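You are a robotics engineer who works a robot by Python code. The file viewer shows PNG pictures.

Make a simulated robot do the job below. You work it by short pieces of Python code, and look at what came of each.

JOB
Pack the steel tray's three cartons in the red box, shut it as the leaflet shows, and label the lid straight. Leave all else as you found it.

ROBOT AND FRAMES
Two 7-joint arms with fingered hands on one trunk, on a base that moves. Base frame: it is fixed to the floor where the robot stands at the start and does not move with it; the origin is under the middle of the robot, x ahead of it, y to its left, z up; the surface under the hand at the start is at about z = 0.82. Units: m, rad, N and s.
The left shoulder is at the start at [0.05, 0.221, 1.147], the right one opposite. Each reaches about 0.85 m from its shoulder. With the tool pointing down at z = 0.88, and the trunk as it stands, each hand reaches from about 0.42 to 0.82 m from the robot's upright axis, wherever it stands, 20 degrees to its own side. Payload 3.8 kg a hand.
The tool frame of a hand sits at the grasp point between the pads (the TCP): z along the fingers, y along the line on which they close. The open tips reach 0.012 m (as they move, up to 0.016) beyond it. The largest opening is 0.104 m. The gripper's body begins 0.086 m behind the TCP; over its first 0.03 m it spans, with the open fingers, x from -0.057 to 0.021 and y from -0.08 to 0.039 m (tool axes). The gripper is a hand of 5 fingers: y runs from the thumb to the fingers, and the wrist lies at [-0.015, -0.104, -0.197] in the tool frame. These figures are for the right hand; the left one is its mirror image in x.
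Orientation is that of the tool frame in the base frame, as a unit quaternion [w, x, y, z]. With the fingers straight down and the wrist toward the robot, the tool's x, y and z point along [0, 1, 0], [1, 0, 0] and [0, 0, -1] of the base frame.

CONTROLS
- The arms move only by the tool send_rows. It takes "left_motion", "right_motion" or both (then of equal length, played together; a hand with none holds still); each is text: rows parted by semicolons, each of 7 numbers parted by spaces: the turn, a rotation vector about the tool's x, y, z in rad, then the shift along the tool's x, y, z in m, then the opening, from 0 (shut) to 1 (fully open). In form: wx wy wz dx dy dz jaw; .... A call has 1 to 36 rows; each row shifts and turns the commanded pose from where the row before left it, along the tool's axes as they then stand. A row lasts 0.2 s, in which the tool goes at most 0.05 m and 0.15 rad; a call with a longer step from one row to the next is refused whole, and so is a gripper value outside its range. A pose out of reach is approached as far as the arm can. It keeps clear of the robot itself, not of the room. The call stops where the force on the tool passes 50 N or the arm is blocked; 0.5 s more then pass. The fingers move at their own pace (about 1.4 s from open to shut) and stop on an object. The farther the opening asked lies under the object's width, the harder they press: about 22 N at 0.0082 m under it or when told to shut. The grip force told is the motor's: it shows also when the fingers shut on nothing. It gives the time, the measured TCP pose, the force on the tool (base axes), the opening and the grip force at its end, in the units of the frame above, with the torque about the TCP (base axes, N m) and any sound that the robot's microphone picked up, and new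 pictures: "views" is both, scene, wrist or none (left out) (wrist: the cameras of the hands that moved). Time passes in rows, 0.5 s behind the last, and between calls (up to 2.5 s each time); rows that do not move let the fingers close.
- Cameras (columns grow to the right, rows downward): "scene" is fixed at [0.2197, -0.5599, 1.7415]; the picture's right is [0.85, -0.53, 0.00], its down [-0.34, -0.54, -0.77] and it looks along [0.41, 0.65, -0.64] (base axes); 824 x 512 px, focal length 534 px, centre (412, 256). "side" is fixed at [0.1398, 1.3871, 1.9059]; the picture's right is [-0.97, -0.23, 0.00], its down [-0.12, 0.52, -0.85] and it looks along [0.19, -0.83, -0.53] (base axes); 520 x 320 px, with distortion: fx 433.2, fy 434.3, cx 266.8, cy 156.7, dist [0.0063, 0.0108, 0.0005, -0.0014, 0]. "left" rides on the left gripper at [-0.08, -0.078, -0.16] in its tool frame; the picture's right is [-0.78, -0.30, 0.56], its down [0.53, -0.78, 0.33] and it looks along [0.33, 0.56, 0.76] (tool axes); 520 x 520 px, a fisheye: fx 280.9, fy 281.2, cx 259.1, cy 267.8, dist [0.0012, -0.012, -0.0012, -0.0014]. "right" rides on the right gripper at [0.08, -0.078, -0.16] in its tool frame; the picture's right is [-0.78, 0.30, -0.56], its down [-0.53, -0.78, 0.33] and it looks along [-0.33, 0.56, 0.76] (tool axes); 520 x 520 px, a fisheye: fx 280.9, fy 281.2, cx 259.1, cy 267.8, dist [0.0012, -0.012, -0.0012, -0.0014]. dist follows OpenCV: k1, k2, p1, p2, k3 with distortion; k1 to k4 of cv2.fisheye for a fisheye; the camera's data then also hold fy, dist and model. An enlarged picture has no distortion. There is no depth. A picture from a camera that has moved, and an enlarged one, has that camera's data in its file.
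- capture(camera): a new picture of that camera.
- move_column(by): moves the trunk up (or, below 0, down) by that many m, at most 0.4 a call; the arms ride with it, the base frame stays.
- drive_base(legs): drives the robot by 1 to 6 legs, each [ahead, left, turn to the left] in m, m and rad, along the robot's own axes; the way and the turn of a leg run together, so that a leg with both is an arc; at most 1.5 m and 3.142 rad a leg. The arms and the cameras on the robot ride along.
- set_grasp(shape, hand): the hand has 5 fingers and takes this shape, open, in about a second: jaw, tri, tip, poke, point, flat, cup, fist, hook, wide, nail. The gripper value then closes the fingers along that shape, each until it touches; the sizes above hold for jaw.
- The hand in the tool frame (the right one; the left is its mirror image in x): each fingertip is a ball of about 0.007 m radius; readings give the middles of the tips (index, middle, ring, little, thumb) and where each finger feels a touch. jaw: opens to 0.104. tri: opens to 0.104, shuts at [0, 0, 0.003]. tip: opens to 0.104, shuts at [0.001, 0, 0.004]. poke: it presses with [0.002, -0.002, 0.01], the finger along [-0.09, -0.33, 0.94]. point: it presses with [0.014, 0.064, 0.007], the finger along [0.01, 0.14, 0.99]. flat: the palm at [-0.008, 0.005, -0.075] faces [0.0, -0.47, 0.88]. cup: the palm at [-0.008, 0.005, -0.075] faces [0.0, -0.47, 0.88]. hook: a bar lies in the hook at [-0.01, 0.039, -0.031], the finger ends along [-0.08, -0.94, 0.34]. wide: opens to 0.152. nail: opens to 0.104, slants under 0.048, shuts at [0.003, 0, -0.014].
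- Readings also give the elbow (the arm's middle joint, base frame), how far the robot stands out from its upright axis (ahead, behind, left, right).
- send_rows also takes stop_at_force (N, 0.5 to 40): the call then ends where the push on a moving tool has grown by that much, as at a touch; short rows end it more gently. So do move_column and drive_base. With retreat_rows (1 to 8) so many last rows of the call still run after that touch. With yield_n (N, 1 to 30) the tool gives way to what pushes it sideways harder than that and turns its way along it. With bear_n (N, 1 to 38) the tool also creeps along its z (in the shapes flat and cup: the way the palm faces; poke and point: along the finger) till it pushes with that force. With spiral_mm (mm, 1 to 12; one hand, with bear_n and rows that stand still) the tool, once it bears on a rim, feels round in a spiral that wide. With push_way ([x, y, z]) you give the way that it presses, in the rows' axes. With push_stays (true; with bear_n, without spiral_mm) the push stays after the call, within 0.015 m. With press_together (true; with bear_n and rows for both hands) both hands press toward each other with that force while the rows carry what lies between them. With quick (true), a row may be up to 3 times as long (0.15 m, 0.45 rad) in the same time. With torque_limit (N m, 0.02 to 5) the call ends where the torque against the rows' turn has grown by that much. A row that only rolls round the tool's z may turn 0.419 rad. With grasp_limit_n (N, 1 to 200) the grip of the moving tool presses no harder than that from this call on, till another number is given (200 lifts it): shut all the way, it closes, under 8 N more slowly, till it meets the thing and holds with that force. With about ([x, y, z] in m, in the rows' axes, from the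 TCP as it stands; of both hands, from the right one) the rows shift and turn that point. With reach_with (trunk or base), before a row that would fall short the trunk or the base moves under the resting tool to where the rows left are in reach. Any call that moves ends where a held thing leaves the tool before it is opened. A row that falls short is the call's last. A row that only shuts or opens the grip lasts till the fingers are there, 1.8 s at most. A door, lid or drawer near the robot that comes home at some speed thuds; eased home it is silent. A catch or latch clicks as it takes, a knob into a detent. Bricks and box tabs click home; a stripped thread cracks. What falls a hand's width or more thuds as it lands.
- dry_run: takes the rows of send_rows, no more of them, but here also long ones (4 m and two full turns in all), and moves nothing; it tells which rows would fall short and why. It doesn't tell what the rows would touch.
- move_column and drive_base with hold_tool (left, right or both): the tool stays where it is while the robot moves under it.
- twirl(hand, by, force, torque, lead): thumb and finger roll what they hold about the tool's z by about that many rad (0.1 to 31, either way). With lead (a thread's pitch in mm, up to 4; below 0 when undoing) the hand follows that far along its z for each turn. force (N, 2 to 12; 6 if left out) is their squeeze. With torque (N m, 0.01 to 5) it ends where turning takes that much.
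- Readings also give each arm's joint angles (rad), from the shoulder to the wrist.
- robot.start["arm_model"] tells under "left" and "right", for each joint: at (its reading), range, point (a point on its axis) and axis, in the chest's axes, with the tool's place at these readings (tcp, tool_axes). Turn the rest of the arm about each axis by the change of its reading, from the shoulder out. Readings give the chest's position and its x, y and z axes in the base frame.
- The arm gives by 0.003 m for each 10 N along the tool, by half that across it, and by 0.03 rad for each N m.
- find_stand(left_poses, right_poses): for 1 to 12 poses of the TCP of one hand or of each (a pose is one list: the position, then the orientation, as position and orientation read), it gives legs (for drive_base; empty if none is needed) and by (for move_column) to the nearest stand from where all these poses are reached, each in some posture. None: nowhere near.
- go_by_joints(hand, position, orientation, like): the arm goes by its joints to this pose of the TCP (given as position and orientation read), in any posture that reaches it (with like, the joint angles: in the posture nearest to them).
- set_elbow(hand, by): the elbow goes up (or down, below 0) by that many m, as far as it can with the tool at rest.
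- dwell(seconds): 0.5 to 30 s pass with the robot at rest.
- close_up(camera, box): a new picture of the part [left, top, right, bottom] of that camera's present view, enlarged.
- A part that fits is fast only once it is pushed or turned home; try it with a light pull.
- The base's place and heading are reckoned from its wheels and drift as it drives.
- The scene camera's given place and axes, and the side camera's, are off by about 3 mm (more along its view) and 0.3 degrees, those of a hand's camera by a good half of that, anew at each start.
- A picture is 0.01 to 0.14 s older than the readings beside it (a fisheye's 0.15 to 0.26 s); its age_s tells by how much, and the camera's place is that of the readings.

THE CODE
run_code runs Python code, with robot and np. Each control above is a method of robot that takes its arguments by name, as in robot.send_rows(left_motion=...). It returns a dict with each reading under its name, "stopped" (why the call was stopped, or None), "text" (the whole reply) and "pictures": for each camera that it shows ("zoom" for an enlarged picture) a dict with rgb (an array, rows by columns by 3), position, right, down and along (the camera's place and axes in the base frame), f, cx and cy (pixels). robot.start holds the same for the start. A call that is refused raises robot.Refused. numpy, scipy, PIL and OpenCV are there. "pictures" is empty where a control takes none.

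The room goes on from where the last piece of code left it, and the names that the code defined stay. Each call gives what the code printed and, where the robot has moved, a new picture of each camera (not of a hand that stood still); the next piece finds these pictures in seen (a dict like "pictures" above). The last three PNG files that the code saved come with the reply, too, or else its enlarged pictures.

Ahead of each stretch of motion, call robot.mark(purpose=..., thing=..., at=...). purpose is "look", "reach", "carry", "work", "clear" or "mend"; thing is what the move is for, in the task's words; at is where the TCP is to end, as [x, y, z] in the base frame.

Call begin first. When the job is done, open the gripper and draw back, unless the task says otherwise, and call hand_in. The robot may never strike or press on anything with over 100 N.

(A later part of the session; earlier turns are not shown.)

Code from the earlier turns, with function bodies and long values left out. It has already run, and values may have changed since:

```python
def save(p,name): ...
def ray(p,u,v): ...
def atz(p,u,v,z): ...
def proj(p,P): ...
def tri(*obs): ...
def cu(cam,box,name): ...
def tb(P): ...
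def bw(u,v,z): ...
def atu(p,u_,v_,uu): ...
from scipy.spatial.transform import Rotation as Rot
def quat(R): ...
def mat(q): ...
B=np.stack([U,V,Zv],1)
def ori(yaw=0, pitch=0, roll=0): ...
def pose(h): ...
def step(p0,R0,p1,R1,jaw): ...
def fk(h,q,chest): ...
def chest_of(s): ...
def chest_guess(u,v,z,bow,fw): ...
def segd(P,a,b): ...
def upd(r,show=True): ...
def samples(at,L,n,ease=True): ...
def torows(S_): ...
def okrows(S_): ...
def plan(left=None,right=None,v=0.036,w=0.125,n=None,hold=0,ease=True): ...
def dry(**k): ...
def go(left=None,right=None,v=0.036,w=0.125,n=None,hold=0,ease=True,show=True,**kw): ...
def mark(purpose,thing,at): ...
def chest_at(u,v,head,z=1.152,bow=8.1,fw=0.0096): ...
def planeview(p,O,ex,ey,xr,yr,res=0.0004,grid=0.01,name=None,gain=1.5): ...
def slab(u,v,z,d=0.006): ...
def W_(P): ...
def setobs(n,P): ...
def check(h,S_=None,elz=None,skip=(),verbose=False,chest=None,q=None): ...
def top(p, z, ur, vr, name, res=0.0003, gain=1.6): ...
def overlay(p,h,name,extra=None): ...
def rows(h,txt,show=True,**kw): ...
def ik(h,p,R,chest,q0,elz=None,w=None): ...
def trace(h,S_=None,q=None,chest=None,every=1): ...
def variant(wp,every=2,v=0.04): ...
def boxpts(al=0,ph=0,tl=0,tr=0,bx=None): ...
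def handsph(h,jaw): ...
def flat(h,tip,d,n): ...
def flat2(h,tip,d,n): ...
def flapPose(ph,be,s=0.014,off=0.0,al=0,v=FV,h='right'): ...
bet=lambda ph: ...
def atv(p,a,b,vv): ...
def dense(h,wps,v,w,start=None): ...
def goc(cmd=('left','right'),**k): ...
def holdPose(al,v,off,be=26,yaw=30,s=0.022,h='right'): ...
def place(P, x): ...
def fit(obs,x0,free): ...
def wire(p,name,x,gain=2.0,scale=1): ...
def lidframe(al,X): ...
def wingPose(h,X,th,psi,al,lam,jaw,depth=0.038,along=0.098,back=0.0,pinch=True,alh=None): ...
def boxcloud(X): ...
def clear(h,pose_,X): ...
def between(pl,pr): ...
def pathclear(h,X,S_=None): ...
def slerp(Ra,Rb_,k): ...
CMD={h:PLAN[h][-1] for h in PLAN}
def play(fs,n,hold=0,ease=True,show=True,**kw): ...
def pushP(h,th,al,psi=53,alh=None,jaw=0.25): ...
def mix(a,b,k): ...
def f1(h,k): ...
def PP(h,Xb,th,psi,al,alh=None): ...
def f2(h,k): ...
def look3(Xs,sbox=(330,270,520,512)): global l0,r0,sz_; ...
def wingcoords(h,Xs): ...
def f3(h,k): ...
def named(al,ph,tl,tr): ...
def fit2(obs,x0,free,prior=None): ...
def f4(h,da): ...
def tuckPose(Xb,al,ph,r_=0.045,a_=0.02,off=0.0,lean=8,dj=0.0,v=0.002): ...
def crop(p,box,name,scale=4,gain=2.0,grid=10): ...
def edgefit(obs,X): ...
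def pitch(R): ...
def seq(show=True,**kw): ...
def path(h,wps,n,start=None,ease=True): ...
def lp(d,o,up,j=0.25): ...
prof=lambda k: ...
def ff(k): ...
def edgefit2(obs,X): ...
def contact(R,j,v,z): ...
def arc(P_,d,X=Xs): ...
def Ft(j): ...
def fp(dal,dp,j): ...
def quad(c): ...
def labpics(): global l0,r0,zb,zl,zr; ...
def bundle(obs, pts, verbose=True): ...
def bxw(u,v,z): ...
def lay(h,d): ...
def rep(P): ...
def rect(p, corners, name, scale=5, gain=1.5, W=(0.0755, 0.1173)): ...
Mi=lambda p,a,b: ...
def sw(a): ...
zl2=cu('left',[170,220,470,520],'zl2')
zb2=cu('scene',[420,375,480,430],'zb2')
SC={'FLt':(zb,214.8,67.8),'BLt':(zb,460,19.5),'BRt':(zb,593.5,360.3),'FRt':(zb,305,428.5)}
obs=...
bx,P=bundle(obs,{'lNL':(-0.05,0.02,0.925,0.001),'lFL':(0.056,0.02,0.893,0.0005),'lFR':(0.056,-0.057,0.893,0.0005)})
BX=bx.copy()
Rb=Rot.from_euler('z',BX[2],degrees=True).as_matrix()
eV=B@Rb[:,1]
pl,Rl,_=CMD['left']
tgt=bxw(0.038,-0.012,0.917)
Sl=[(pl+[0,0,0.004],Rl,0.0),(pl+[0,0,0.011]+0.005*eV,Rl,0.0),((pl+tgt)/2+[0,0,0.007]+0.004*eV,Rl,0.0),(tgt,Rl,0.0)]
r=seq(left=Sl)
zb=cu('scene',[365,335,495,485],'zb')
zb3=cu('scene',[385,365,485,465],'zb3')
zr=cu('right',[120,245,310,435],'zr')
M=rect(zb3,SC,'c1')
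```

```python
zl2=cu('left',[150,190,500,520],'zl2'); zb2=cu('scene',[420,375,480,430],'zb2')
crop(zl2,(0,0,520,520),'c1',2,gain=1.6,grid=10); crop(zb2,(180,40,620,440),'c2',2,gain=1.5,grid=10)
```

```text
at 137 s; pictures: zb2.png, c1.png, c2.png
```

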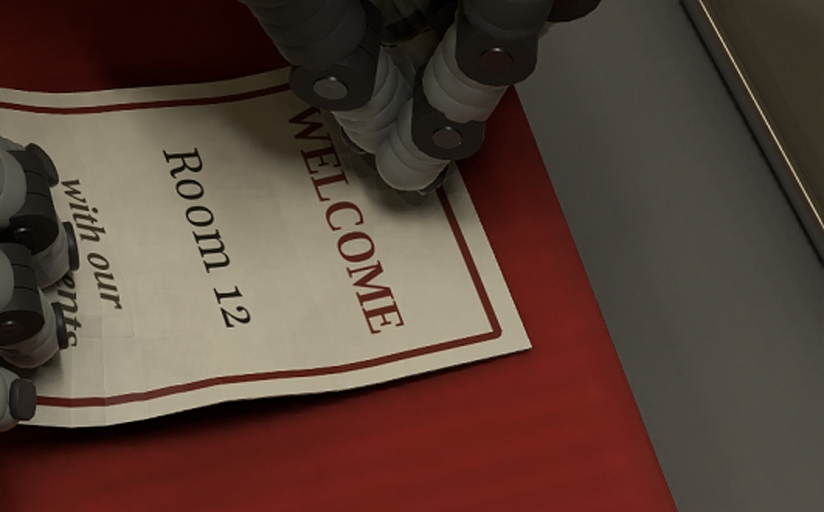

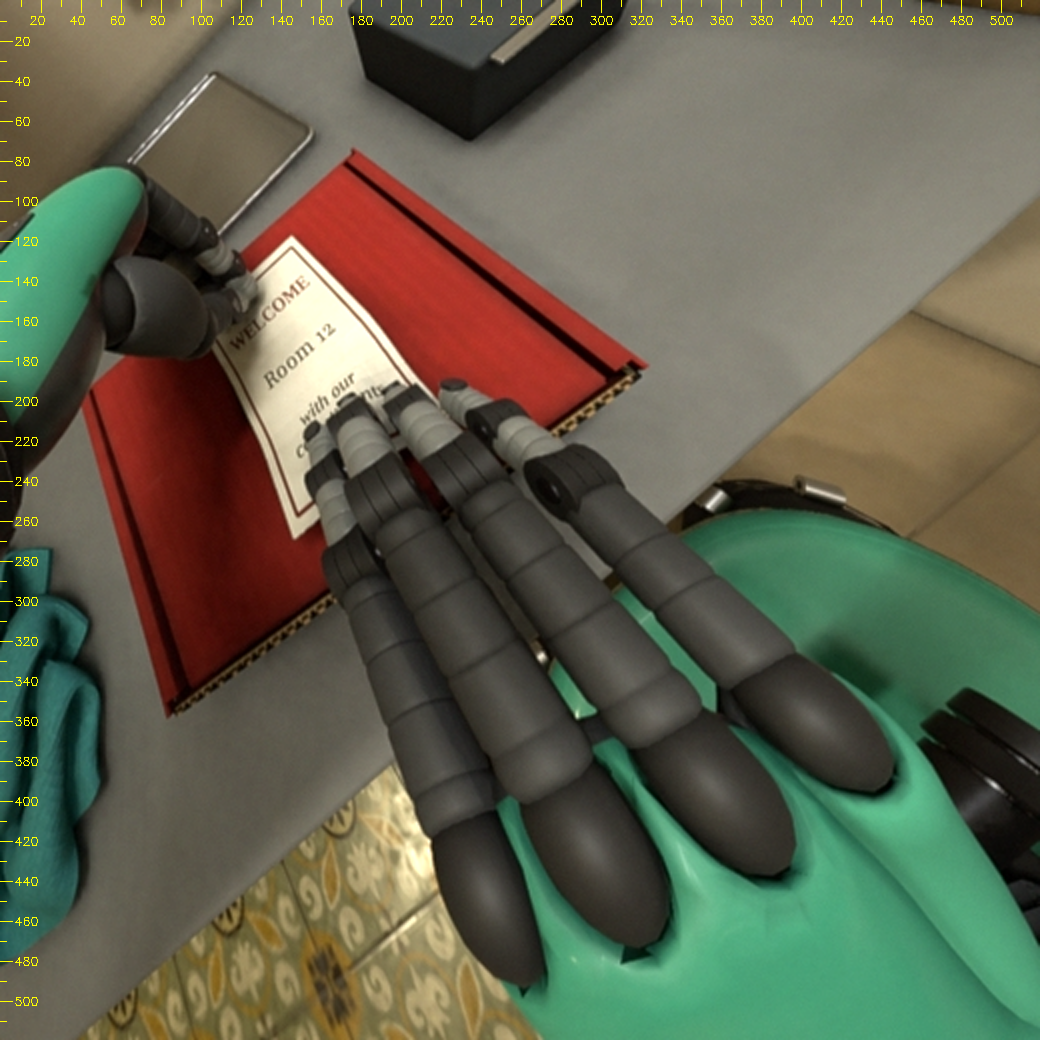

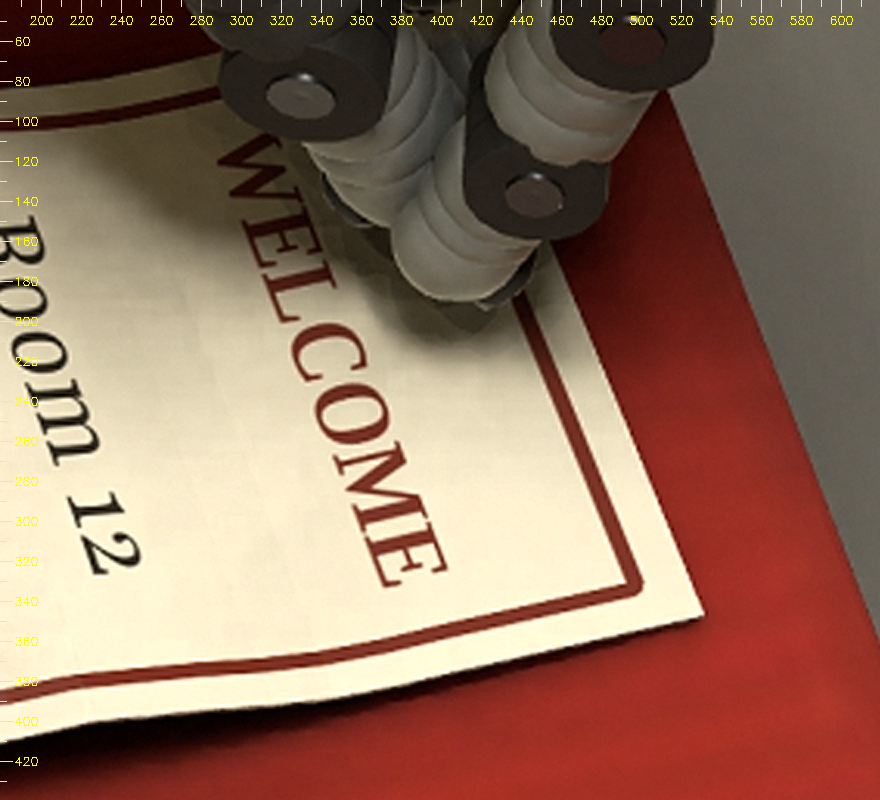

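```python
SC={'FLt':(zb,217.8,65),'BRt':(zb,595,358.5),'FRt':(zb,306,426.5)}
M=rect(zb3,SC,'c1'); print(M, np.degrees(np.arctan2(M[0,1],M[0,0])),np.degrees(np.arctan2(-M[1,0],M[1,1])))
for nm,a,b in (('far',(532,347.5),(456,162)),('lid back',(619.5,360),(513,86))):
    A_,B_=Mi(zb2,*a),Mi(zb2,*b); d=B_-A_; print(nm,A_.round(4),B_.round(4),np.degrees(np.arctan2(d[1],d[0])).round(2))
obs=[('s',*SC[k][:1],k,*SC[k][1:]) for k in SC]+[('s',zb,'FRb',309.8,497),('s',zb2,'lFR',532,347.5),('l',zl2,'BRt',176.3,73.5),('l',zl2,'FLt',84.3,359),('l',zl2,'FRt',324.8,182.5),('l',zl2,'lFR',145.3,117),('l',zl2,'lNL',147,269.5),('s',zb,'lNL',289.3,163.5),('r',zr,'lNL',304.5,92)]
bx,P=bundle(obs,{'lNL':(-0.05,0.02,0.925),'lFR':(0.056,-0.057,0.893)})
```

```text
[[ 1.0058 -0.0819]
 [ 0.0877  1.0056]
 [-0.0043  0.0095]] -4.655956096132403 -4.981537061936424
far [ 0.0578 -0.0556] [ 0.0563 -0.0108] 91.88
lid back [ 0.0735 -0.0625] [0.0732 0.0041] 90.22
box [-0.0043  0.0059 -5.141   0.0757  0.1177  0.8924]
{'l': (array([-0.0008, -0.0007,  0.0014]), array([ 0.03, -0.07,  0.23])), 'r': (array([ 0.0005,  0.0005, -0.0007]), array([0.02, 0.05, 0.05])), 's': (array([ 0.0008,  0.0005, -0.0006]), array([-0.08,  0.2 , -0.26]))}
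res mm [('sFLt', 0.3), ('sBRt', 0.3), ('sFRt', 0.4), ('sFRb', 0.5), ('slFR', 0.2), ('lBRt', 0.3), ('lFLt', 0.2), ('lFRt', 0.2), ('llFR', 0.2), ('llNL', 0.4), ('slNL', 0.3), ('rlNL', 0.1)]
lNL [-0.054   0.0153  0.9247]
lFR [ 0.058  -0.0565  0.8942]
at 137 s; pictures: c1.png
```

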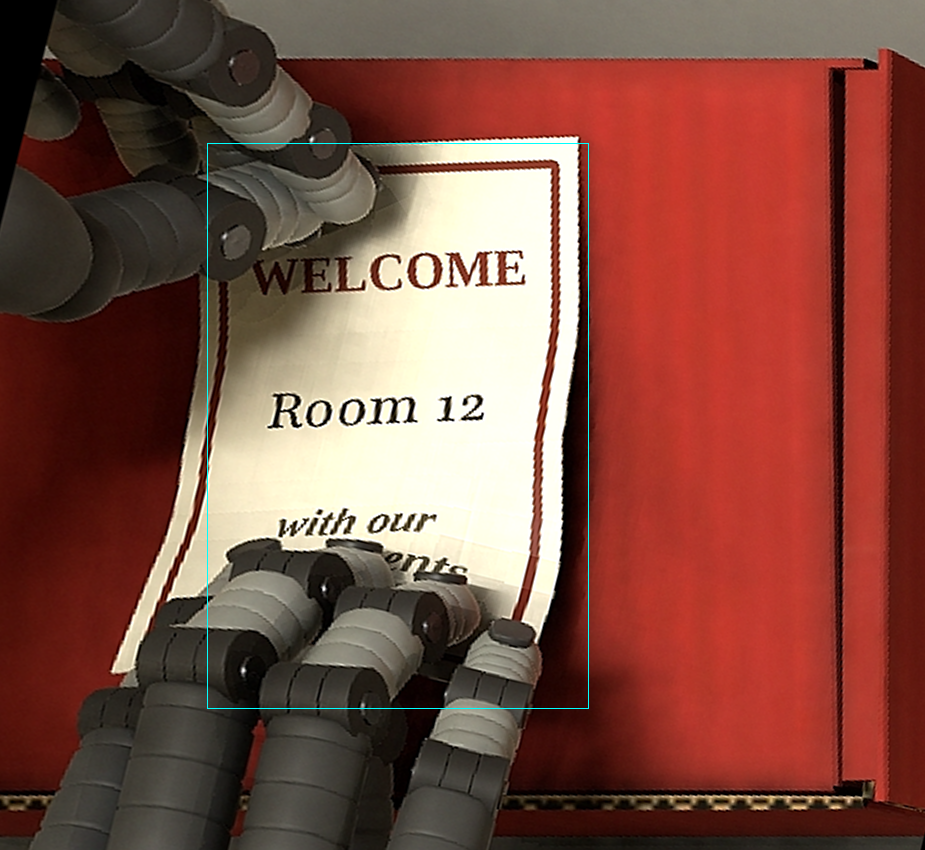

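```python
BX=bx.copy(); Rb=Rot.from_euler('z',BX[2],degrees=True).as_matrix(); eU=B@Rb[:,0]; eV=B@Rb[:,1]
pr,Rr,jr=CMD['right']; piv=bxw(0.057,-0.0185,0.893)
def sw(k):
    Q=Rot.from_euler('z',-2.0*k,degrees=True).as_matrix(); return (piv+Q@(pr-piv)-0.001*k*eV,Q@Rr,0.0)
Sr=[sw(0.5),sw(1.0)]
mark('mend','the label',Sr[-1][0])
r=seq(right=Sr)
zb=cu('scene',[365,335,495,485],'zb'); zb3=cu('scene',[385,365,485,465],'zb3'); zr=cu('right',[120,245,310,435],'zr'); zb2=cu('scene',[420,375,480,430],'zb2')
M=rect(zb3,SC,'c1'); crop(zr,(0,0,520,400),'c2',2,gain=2.5,grid=10); crop(zb,(200,10,620,512),'c3',2,gain=1.5,grid=10)
```

```text
t 137.9 stopped: None
  left box [ 0.0313 -0.0109  0.9162] F [0.2, -0.2, 0.1] gap 0.0 grip 14.9 elbow [-0.255  0.316  1.083] q [1.429, 0.581, -1.316, 1.618, 0.995, -1.121, 0.759]
  right box [-0.0475 -0.0076  0.919 ] F [-0.5, -0.7, 0.2] gap 0.0 grip 15.0 elbow [-0.279 -0.315  0.969] q [1.061, 0.281, -1.761, 1.744, -0.995, -1.765, 1.698]
  right_touch [[0.0062, -0.0006, 0.0033], [-0.0107, -0.0001, 0.0032], None, None, [0.0005, 0.0, 0.0032]]
right err [ 0.0024 -0.0009 -0.0021] F box [-0.3 -0.8  0.2]
at 138 s; pictures: scene, right, side, c1.png, c2.png, c3.png
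```

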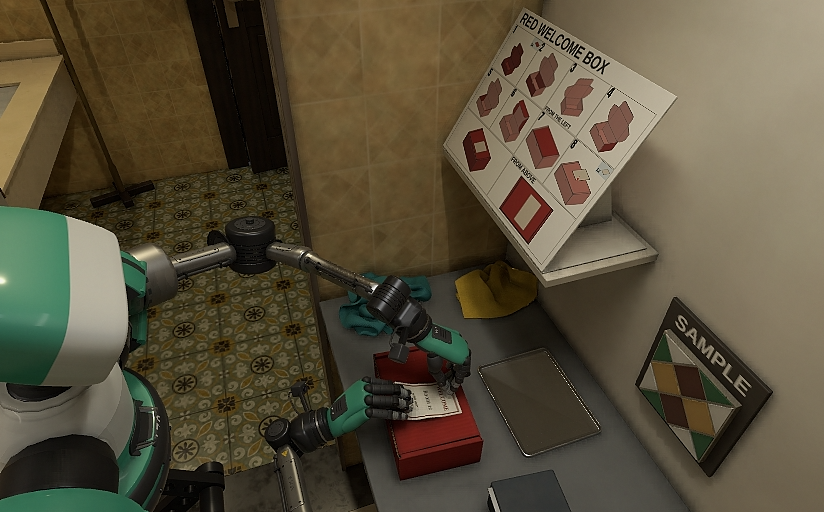

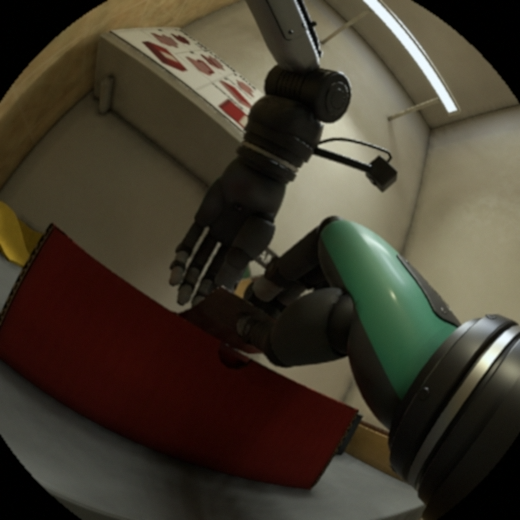

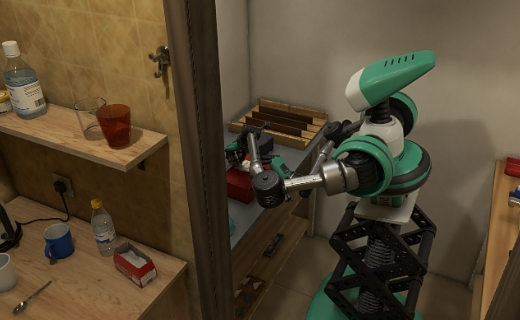

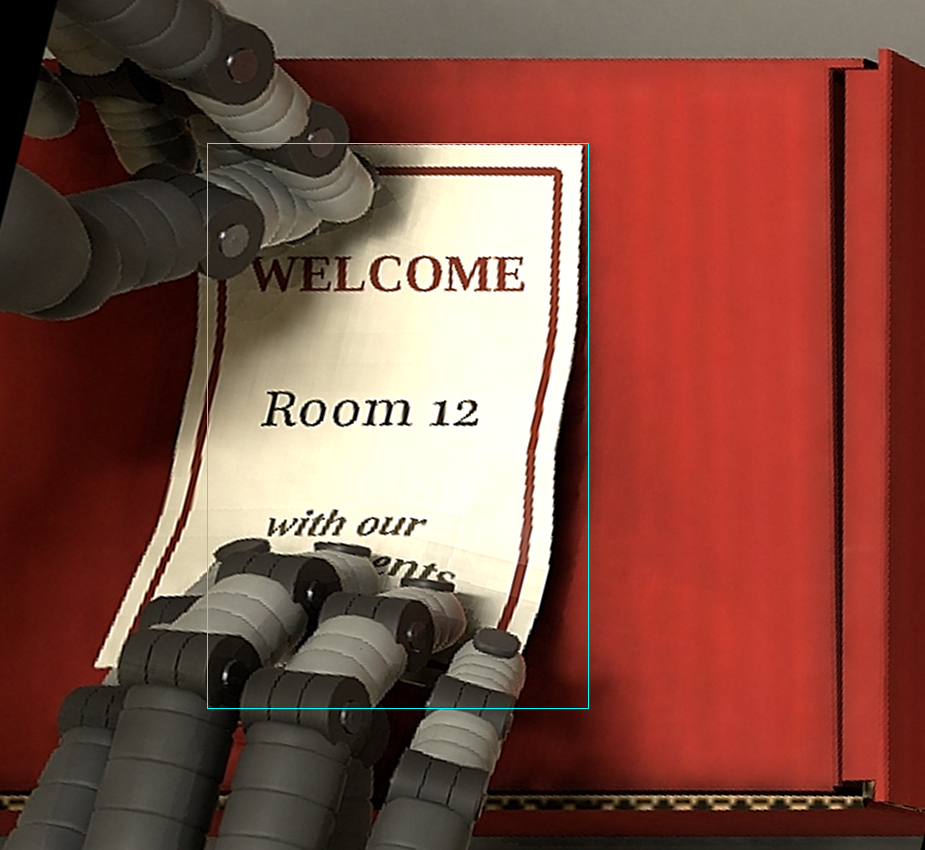

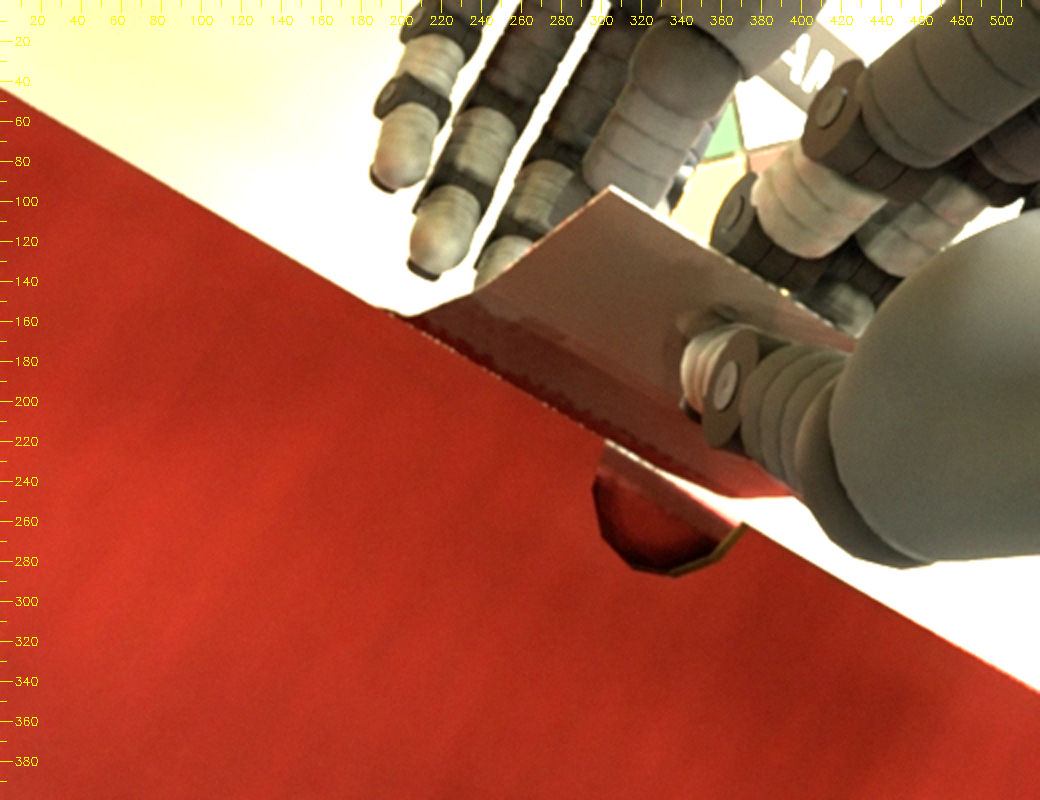

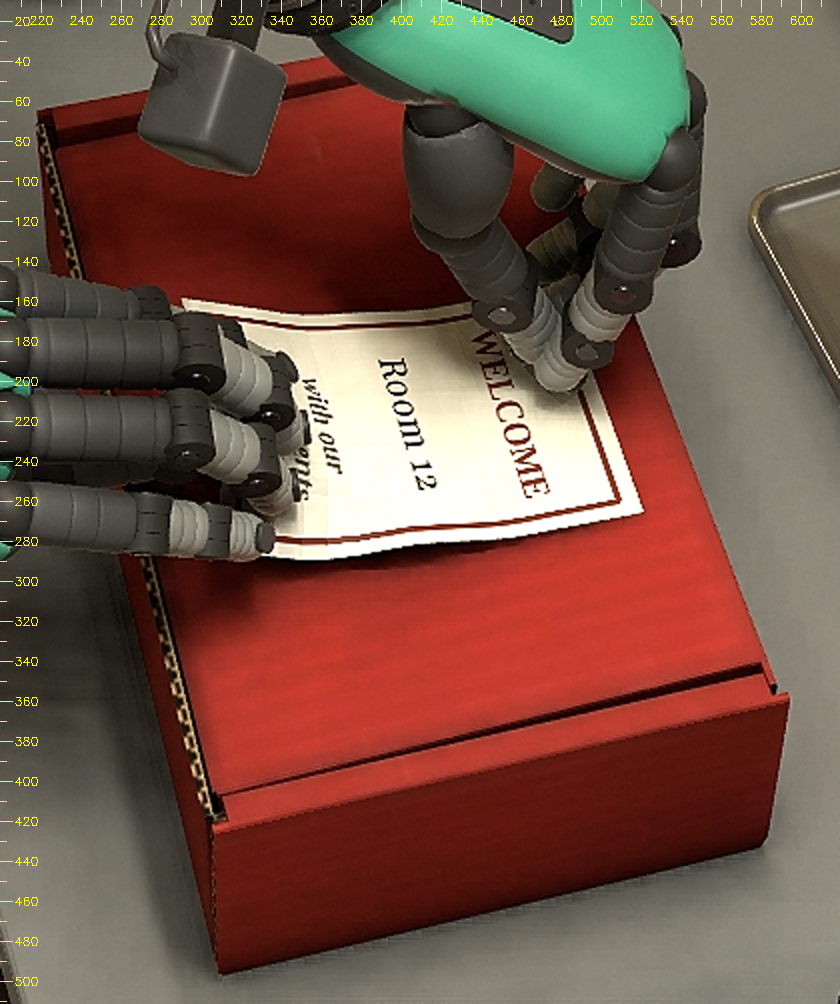

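```python
pl,Rl,_=CMD['left']; pr,Rr,_=CMD['right']
A=bxw(0.037,-0.027,0.917)
Sl=[(0.4*pl+0.6*A,Rl,0.0),(A-[0,0,0.0005],Rl,0.0),(A-[0,0,0.004],Rl,0.0),(A-[0,0,0.0075],Rl,0.0),(A-[0,0,0.010],Rl,0.0),(A-[0,0,0.0115],Rl,0.0)]
Sr=[(pr,Rr,0.0)]*2+[(pr-[0,0,d],Rr,0.0) for d in (0.001,0.0022,0.0028,0.0028)]
mark('work','the label',Sl[-1][0])
r=seq(left=Sl,right=Sr)
def lk():
    global zb,zb3,zr,zb2,zl2,M
    zb=cu('scene',[365,335,495,485],'zb'); zb3=cu('scene',[385,365,485,465],'zb3'); zr=cu('right',[120,245,310,435],'zr'); zb2=cu('scene',[420,375,480,430],'zb2'); zl2=cu('left',[150,190,500,520],'zl2')
    M=rect(zb3,SC,'c1'); crop(zl2,(0,40,350,400),'c2',3,gain=1.6,grid=10); crop(zb,(200,10,620,512),'c3',2,gain=1.5,grid=10)
lk()
```

```text
t 139.6 stopped: None
  left box [ 0.0335 -0.0252  0.9075] F [-1.4, 1.1, 5.9] gap 0.0 grip 14.8 elbow [-0.249  0.306  1.08 ] q [1.415, 0.543, -1.323, 1.595, 0.962, -1.114, 0.78]
  right box [-0.0498 -0.0084  0.9161] F [0.3, -0.6, 0.1] gap 0.0 grip 14.7 elbow [-0.285 -0.314  0.97 ] q [1.056, 0.281, -1.765, 1.737, -0.998, -1.763, 1.705]
  right_touch [[0.0055, 0.0003, 0.0023], [-0.0111, -0.0003, 0.0031], None, None, [-0.0007, 0.0004, 0.0031]]
left err [ 0.0034 -0.0009  0.002 ] F box [-1.6  0.8  5.9]
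right err [ 0.0001 -0.0018 -0.0022] F box [ 0.4 -0.5  0.1]
at 140 s; pictures: scene, left, side, c1.png, c2.png, c3.png
```

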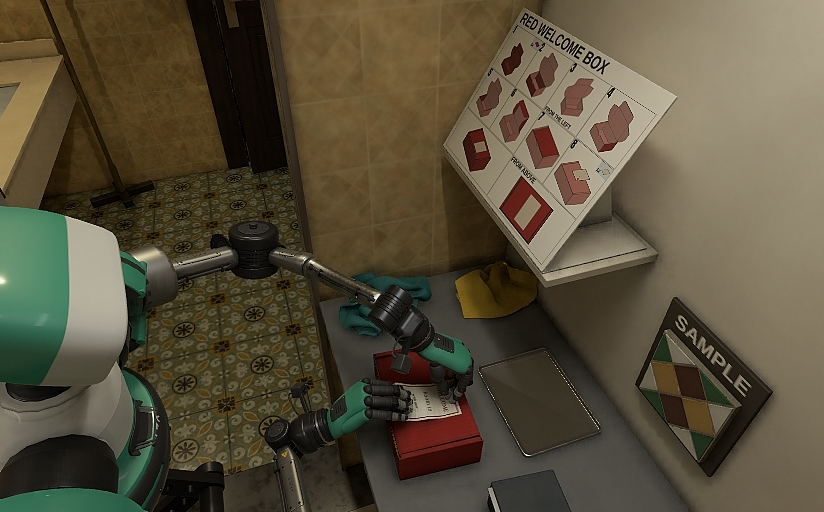

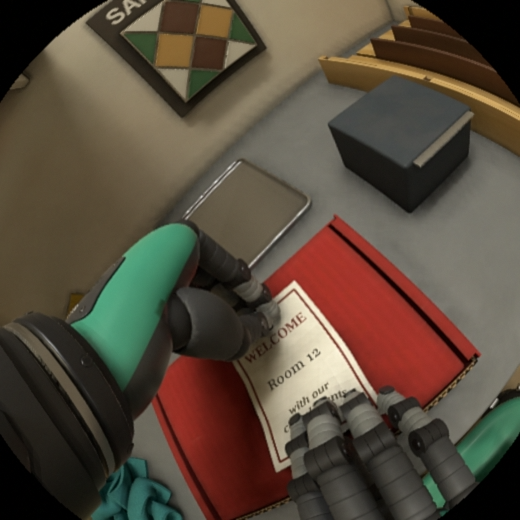

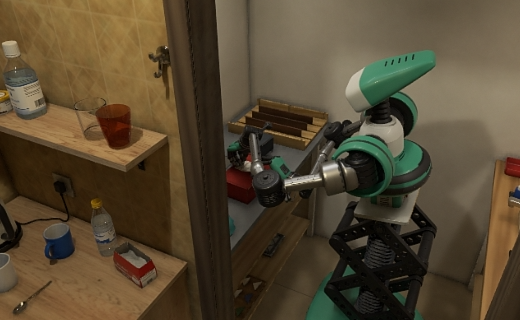

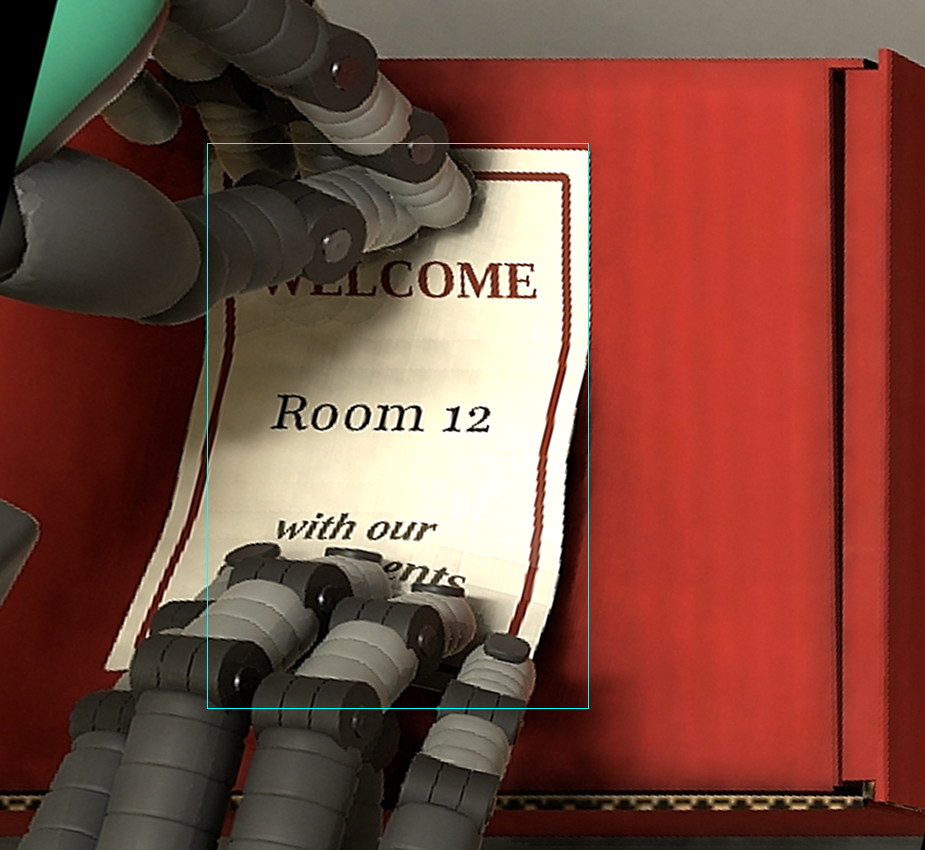

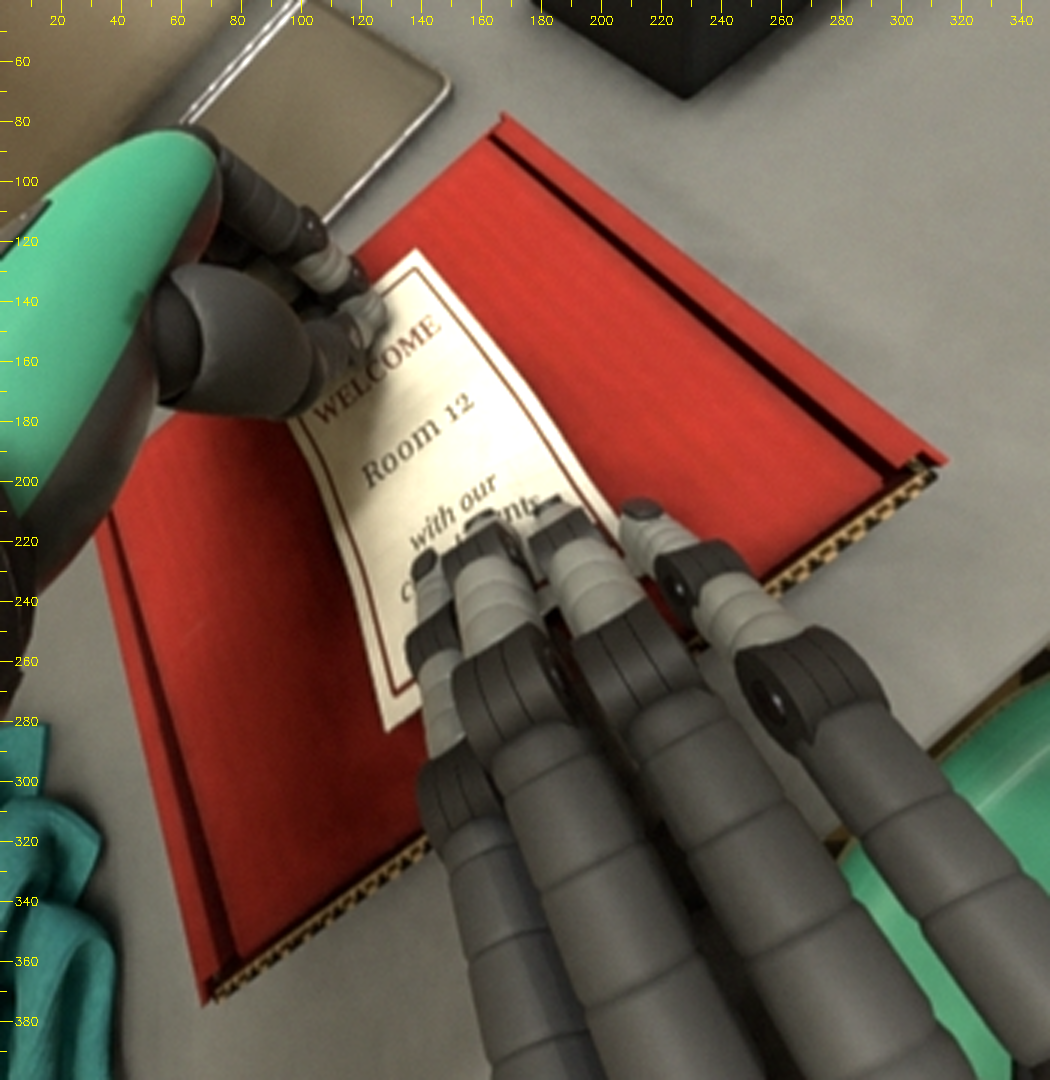

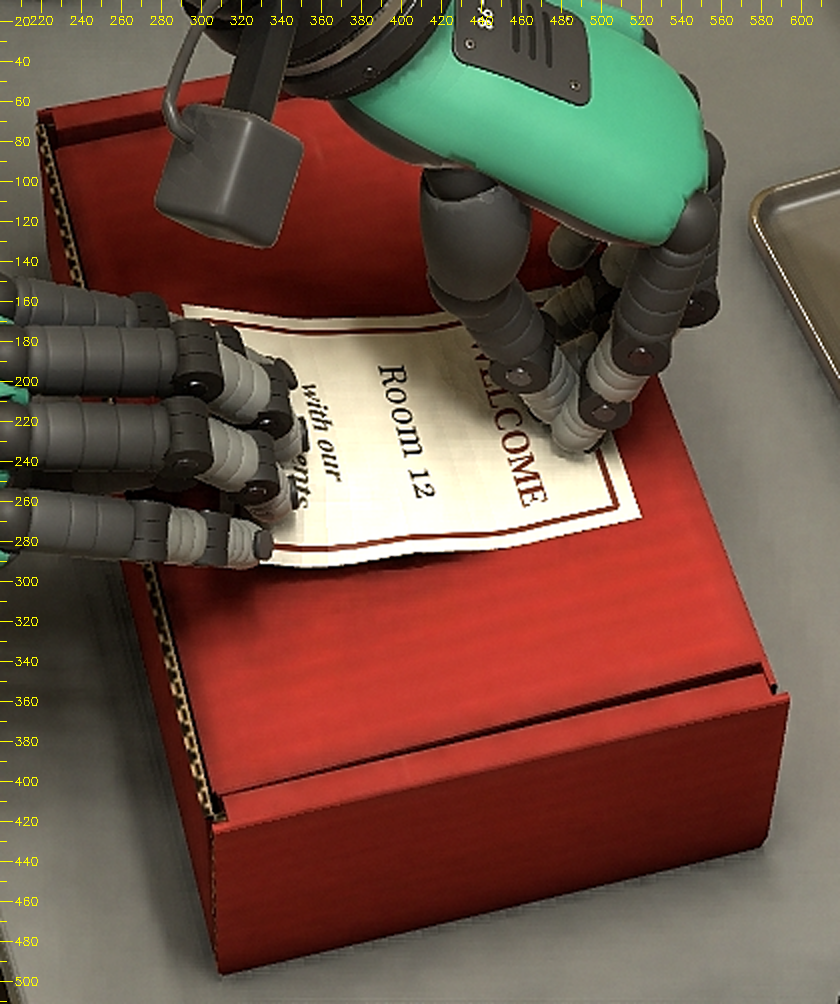

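```python
pr,Rr,_=CMD['right']; pl,Rl,_=CMD['left']
BUMP=bxw(-0.0935,-0.015,0.866)
Sr=[(pr+[0,0,0.003],Rr,0.06),(pr+[0,0,0.006]-0.001*eU,Rr,0.13),(pr+[0,0,0.006]-0.009*eU,Rr,0.13),(pr+[0,0,0.005]-0.022*eU,Rr,0.13),(pr+[0,0,0.003]-0.04*eU,Rr,0.13),
    (bxw(-0.102,-0.017,0.908),Rr,0.13),(bxw(-0.104,-0.016,0.886),Rr,0.13),(bxw(-0.099,-0.015,0.87),Rr,0.13),(BUMP,Rr,0.13)]
Xs=np.array([BX[0],BX[1],BX[2],0,90.5,90,90,90])
for P_ in Sr: print(tb(P_[0]),clear('right',P_,Xs))
check('right',Sr,skip=('lid','walls'))
for v in (-0.044,-0.027,-0.012):
    P_=(bxw(-0.055,v,0.904),Rl,0.0); print(between(P_,Sr[-1]))
P,r_,nm=handsph('right',0.13); Q=tb_=np.array([tb(x) for x in BUMP+P@Rr.T]); 
d=np.hypot(np.maximum(-0.14-Q[:,0],0),np.maximum(Q[:,2]-0.82,0))-r_; k=np.argmin(d); print('table',d[k],nm[k],Q[k])
```

```text
[-0.0499 -0.0066  0.9213] {'lid': (0.009, 'thumb'), 'flap': (0.007, 'thumb'), 'walls': (0.003, 'thumb')}
[-0.0509 -0.0065  0.9243] {'lid': (0.009, 'thumb'), 'flap': (0.009, 'thumb'), 'walls': (0.005, 'thumb')}
[-0.0589 -0.0058  0.9243] {'lid': (0.009, 'thumb'), 'flap': (0.009, 'thumb'), 'walls': (0.005, 'thumb')}
[-0.0718 -0.0047  0.9233] {'lid': (0.008, 'thumb'), 'flap': (0.009, 'thumb'), 'walls': (0.005, 'thumb')}
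[-0.0897 -0.003   0.9213] {'lid': (0.015, 'thumb'), 'flap': (0.012, 'thumb'), 'walls': (0.007, 'thumb')}
[-0.1074 -0.0019  0.908 ] {'flap': (0.023, 'thumb'), 'walls': (0.021, 'thumb')}
[-0.1093 -0.0008  0.886 ] {'lid': (0.021, 'finger'), 'flap': (0.016, 'finger'), 'walls': (0.013, 'finger')}
[-0.1042 -0.0002  0.87  ] {'lid': (0.018, 'finger'), 'flap': (0.01, 'finger'), 'walls': (0.008, 'finger')}
[-0.0987 -0.0007  0.866 ] {'lid': (0.015, 'finger'), 'flap': (0.005, 'finger'), 'walls': (0.002, 'finger')}
right {} ikerr 0.0 elbow end [-0.304 -0.301  0.942] min z 0.942 q [ 0.95  0.23 -1.86  1.68 -1.09 -1.86  1.75]
(0.017, 'thumb', 'finger')
(0.016, 'thumb', 'finger')
(0.016, 'thumb', 'finger')
table 0.017160520313369027 thumb [-0.1408  0.0036  0.8491]
at 140 s; pictures: none, as the robot has not moved
```

```python
print(robot.dry_run(right_motion='; '.join(torows([CMD['right']]+Sr)))['text'][:200])
mark('clear','the label',Sr[4][0])
r=seq(right=Sr)
lk()
```

```text
every row is in reach
right fingertips at the last pose, as now bent (base frame): [[0.475, -0.044, 0.867], [0.469, -0.06, 0.868], [0.458, -0.073, 0.866], [0.443, -0.085, 0.871], [0.468, -0.048, 0.858
t 141.9 stopped: None
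  left box [ 0.0282 -0.0262  0.9078] F [0.7, 0.6, 3.4] gap 0.0 grip 14.8 elbow [-0.249  0.306  1.08 ] q [1.412, 0.541, -1.326, 1.592, 0.96, -1.108, 0.778]
  right box [-0.105  -0.0018  0.8843] F [-9.5, -3.2, 42.5] gap 0.0137 grip 2.4 elbow [-0.346 -0.312  0.91 ] q [0.757, 0.267, -1.644, 1.707, -1.304, -1.707, 1.669]
  right_touch [[0.0092, 0.0262, -0.0255], [-0.011, 0.0157, 0.005], [-0.0279, 0.0159, -0.0003], [-0.0394, 0.0181, -0.0106], [-0.0007, 0.0119, -0.0048]]
right err [-0.0062 -0.0011  0.0183] F box [-8.5 -5.3 42.5]
at 142 s; pictures: scene, right, left, side, c1.png, c2.png, c3.png
```

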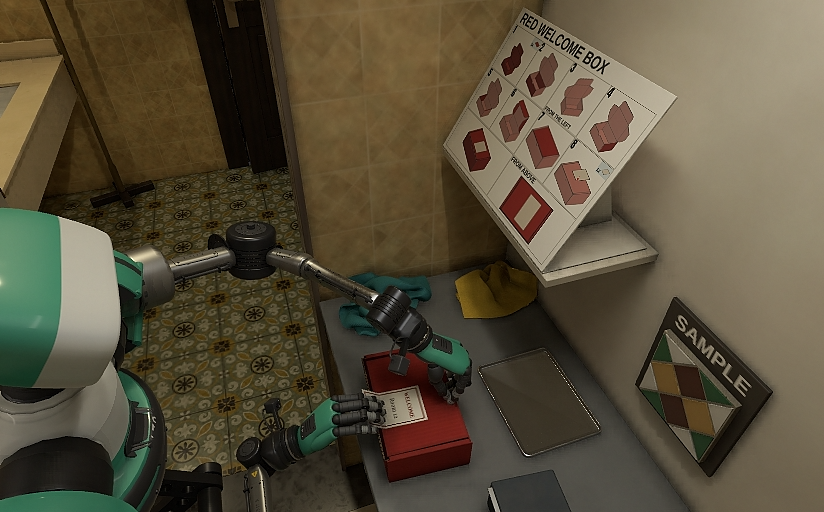

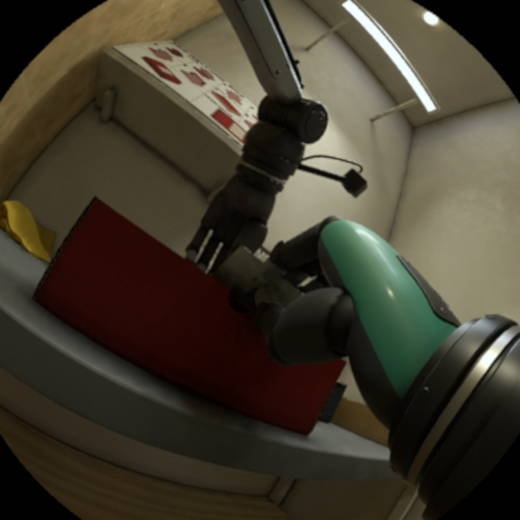

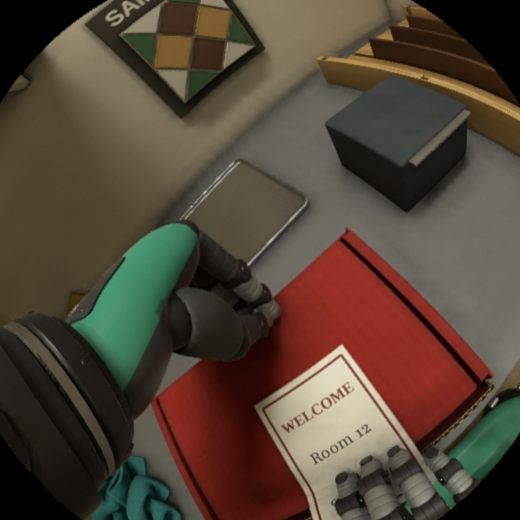

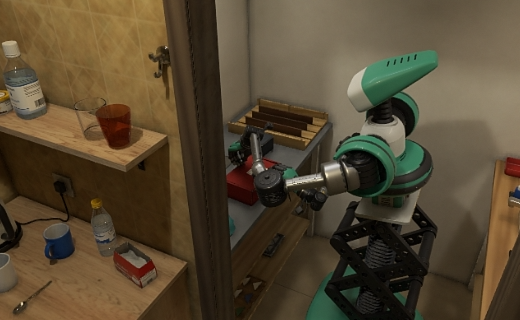

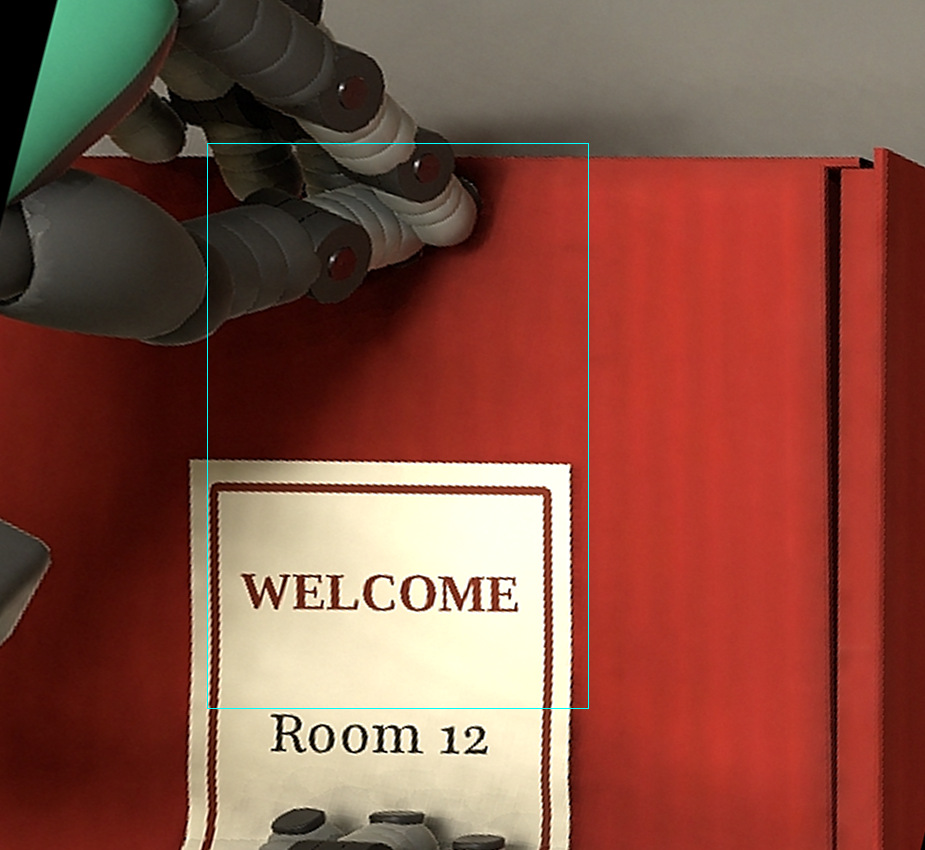

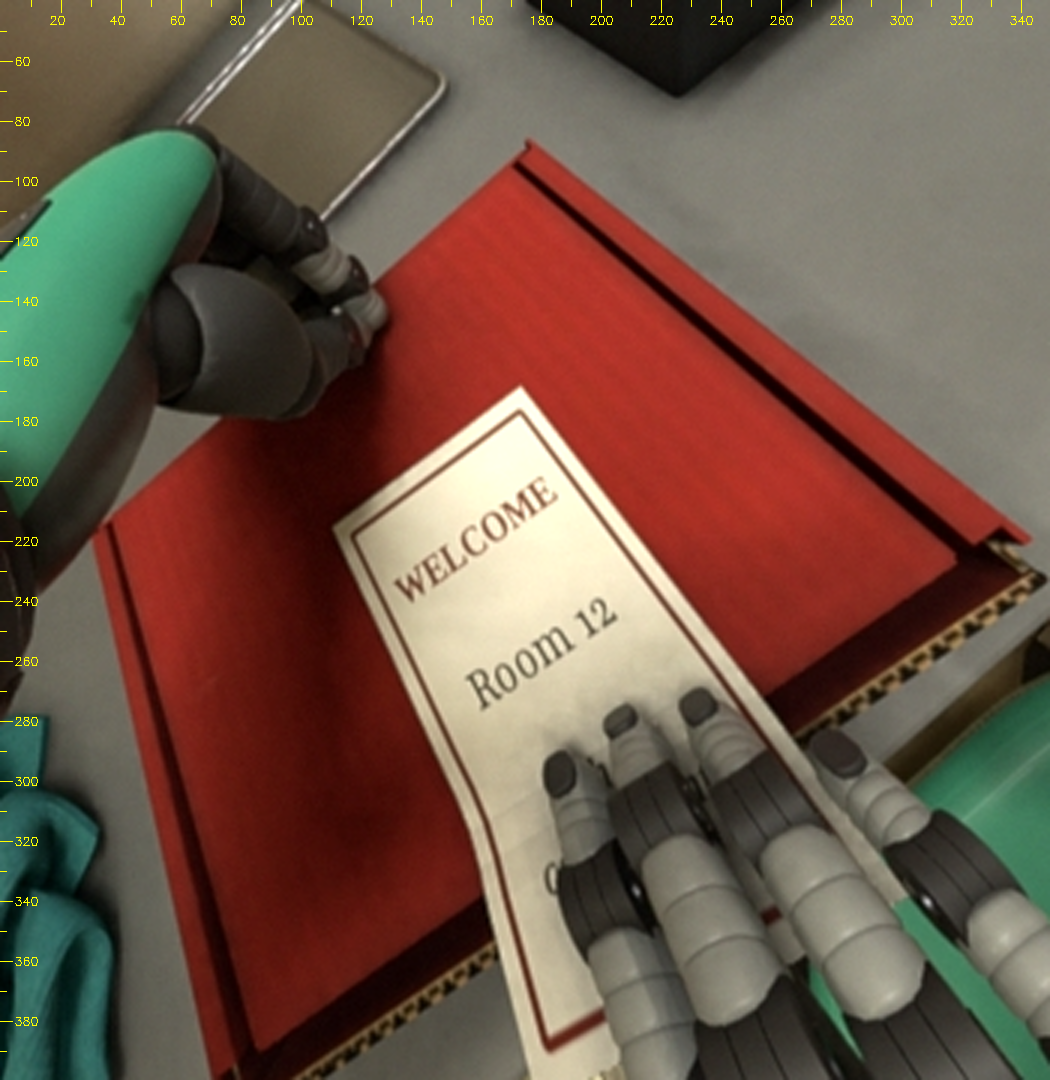

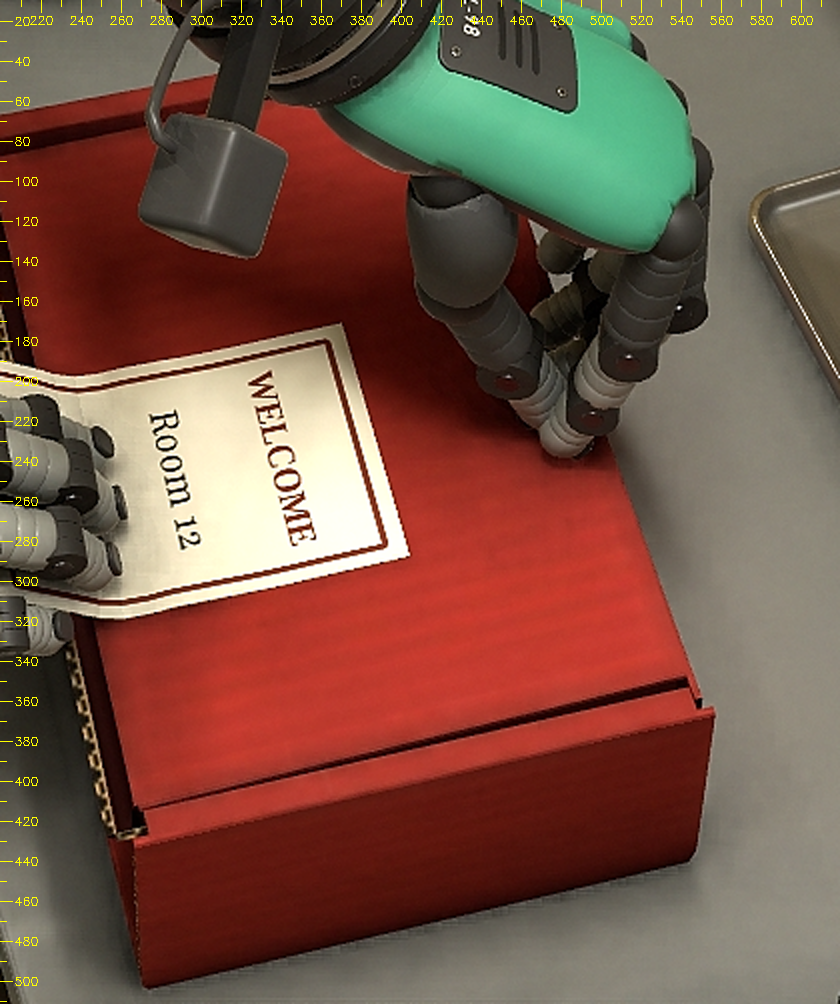

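```python
print(r['text'])
zr=cu('right',[170,215,340,385],'zr'); zs=cu('scene',[335,370,435,460],'zs'); zd=cu('side',[215,140,305,210],'zd')
crop(zr,(0,0,520,520),'c1',2,gain=3.5,grid=10); crop(zs,(0,0,824,512),'c2',1,gain=1.5,grid=20); crop(zd,(0,0,520,320),'c3',2,gain=1.6,grid=10)
```

```text
t: 141.9
left_position: [0.585, -0.1, 0.9078]
left_orientation: [0.025, 0.876, 0.479, -0.042]
left_force: [0.7, 0.6, 3.4]
left_moment: [0.03, -0.01, -0.01]
left_finger_gap: 0.0
left_gripper_force: 14.8
left_shape: jaw
left_fingertips: [[-0.006, 0.0052, 0.0045], [0.0107, 0.0028, 0.0025], [0.0285, 0.0031, 0.0005], [0.0429, 0.0046, -0.0119], [0.0011, 0.0006, 0.0008]]
left_joint angles: [1.412, 0.541, -1.326, 1.592, 0.96, -1.108, 0.778]
left_elbow: [0.3906, 0.2864, 1.0797]
right_position: [0.4609, -0.0458, 0.8843]
right_orientation: [0.491, 0.655, 0.463, 0.34]
right_force: [-9.5, -3.2, 42.5]
right_moment: [0.06, -0.06, -0.01]
right_finger_gap: 0.0137
right_gripper_force: 2.4
right_shape: jaw
right_fingertips: [[0.007, 0.0212, 0.0049], [-0.011, 0.0199, 0.006], [-0.028, 0.0194, 0.0016], [-0.0442, 0.0134, -0.0119], [-0.0003, 0.0151, -0.0104]]
right_touch: [[0.0092, 0.0262, -0.0255], [-0.011, 0.0157, 0.005], [-0.0279, 0.0159, -0.0003], [-0.0394, 0.0181, -0.0106], [-0.0007, 0.0119, -0.0048]]
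right_joint angles: [0.757, 0.267, -1.644, 1.707, -1.304, -1.707, 1.669]
right_elbow: [0.1556, -0.2924, 0.9103]
right joints allow a turn about the tool's z of: [1.396, -4.538]
trunk travel left (down, up): [-0.226, 0.23]
robot x, y, heading: [0.0111, 0.0231, -0.235]
stands out: [0.639, 0.327, 0.418, 0.327]
chest position: [0.0151, 0.02, 1.1534]
chest axes: [[0.9635, -0.2316, -0.1341], [0.2339, 0.9723, 0.001], [0.1301, -0.0323, 0.991]]
at 142 s; pictures: c1.png, c2.png, c3.png
```

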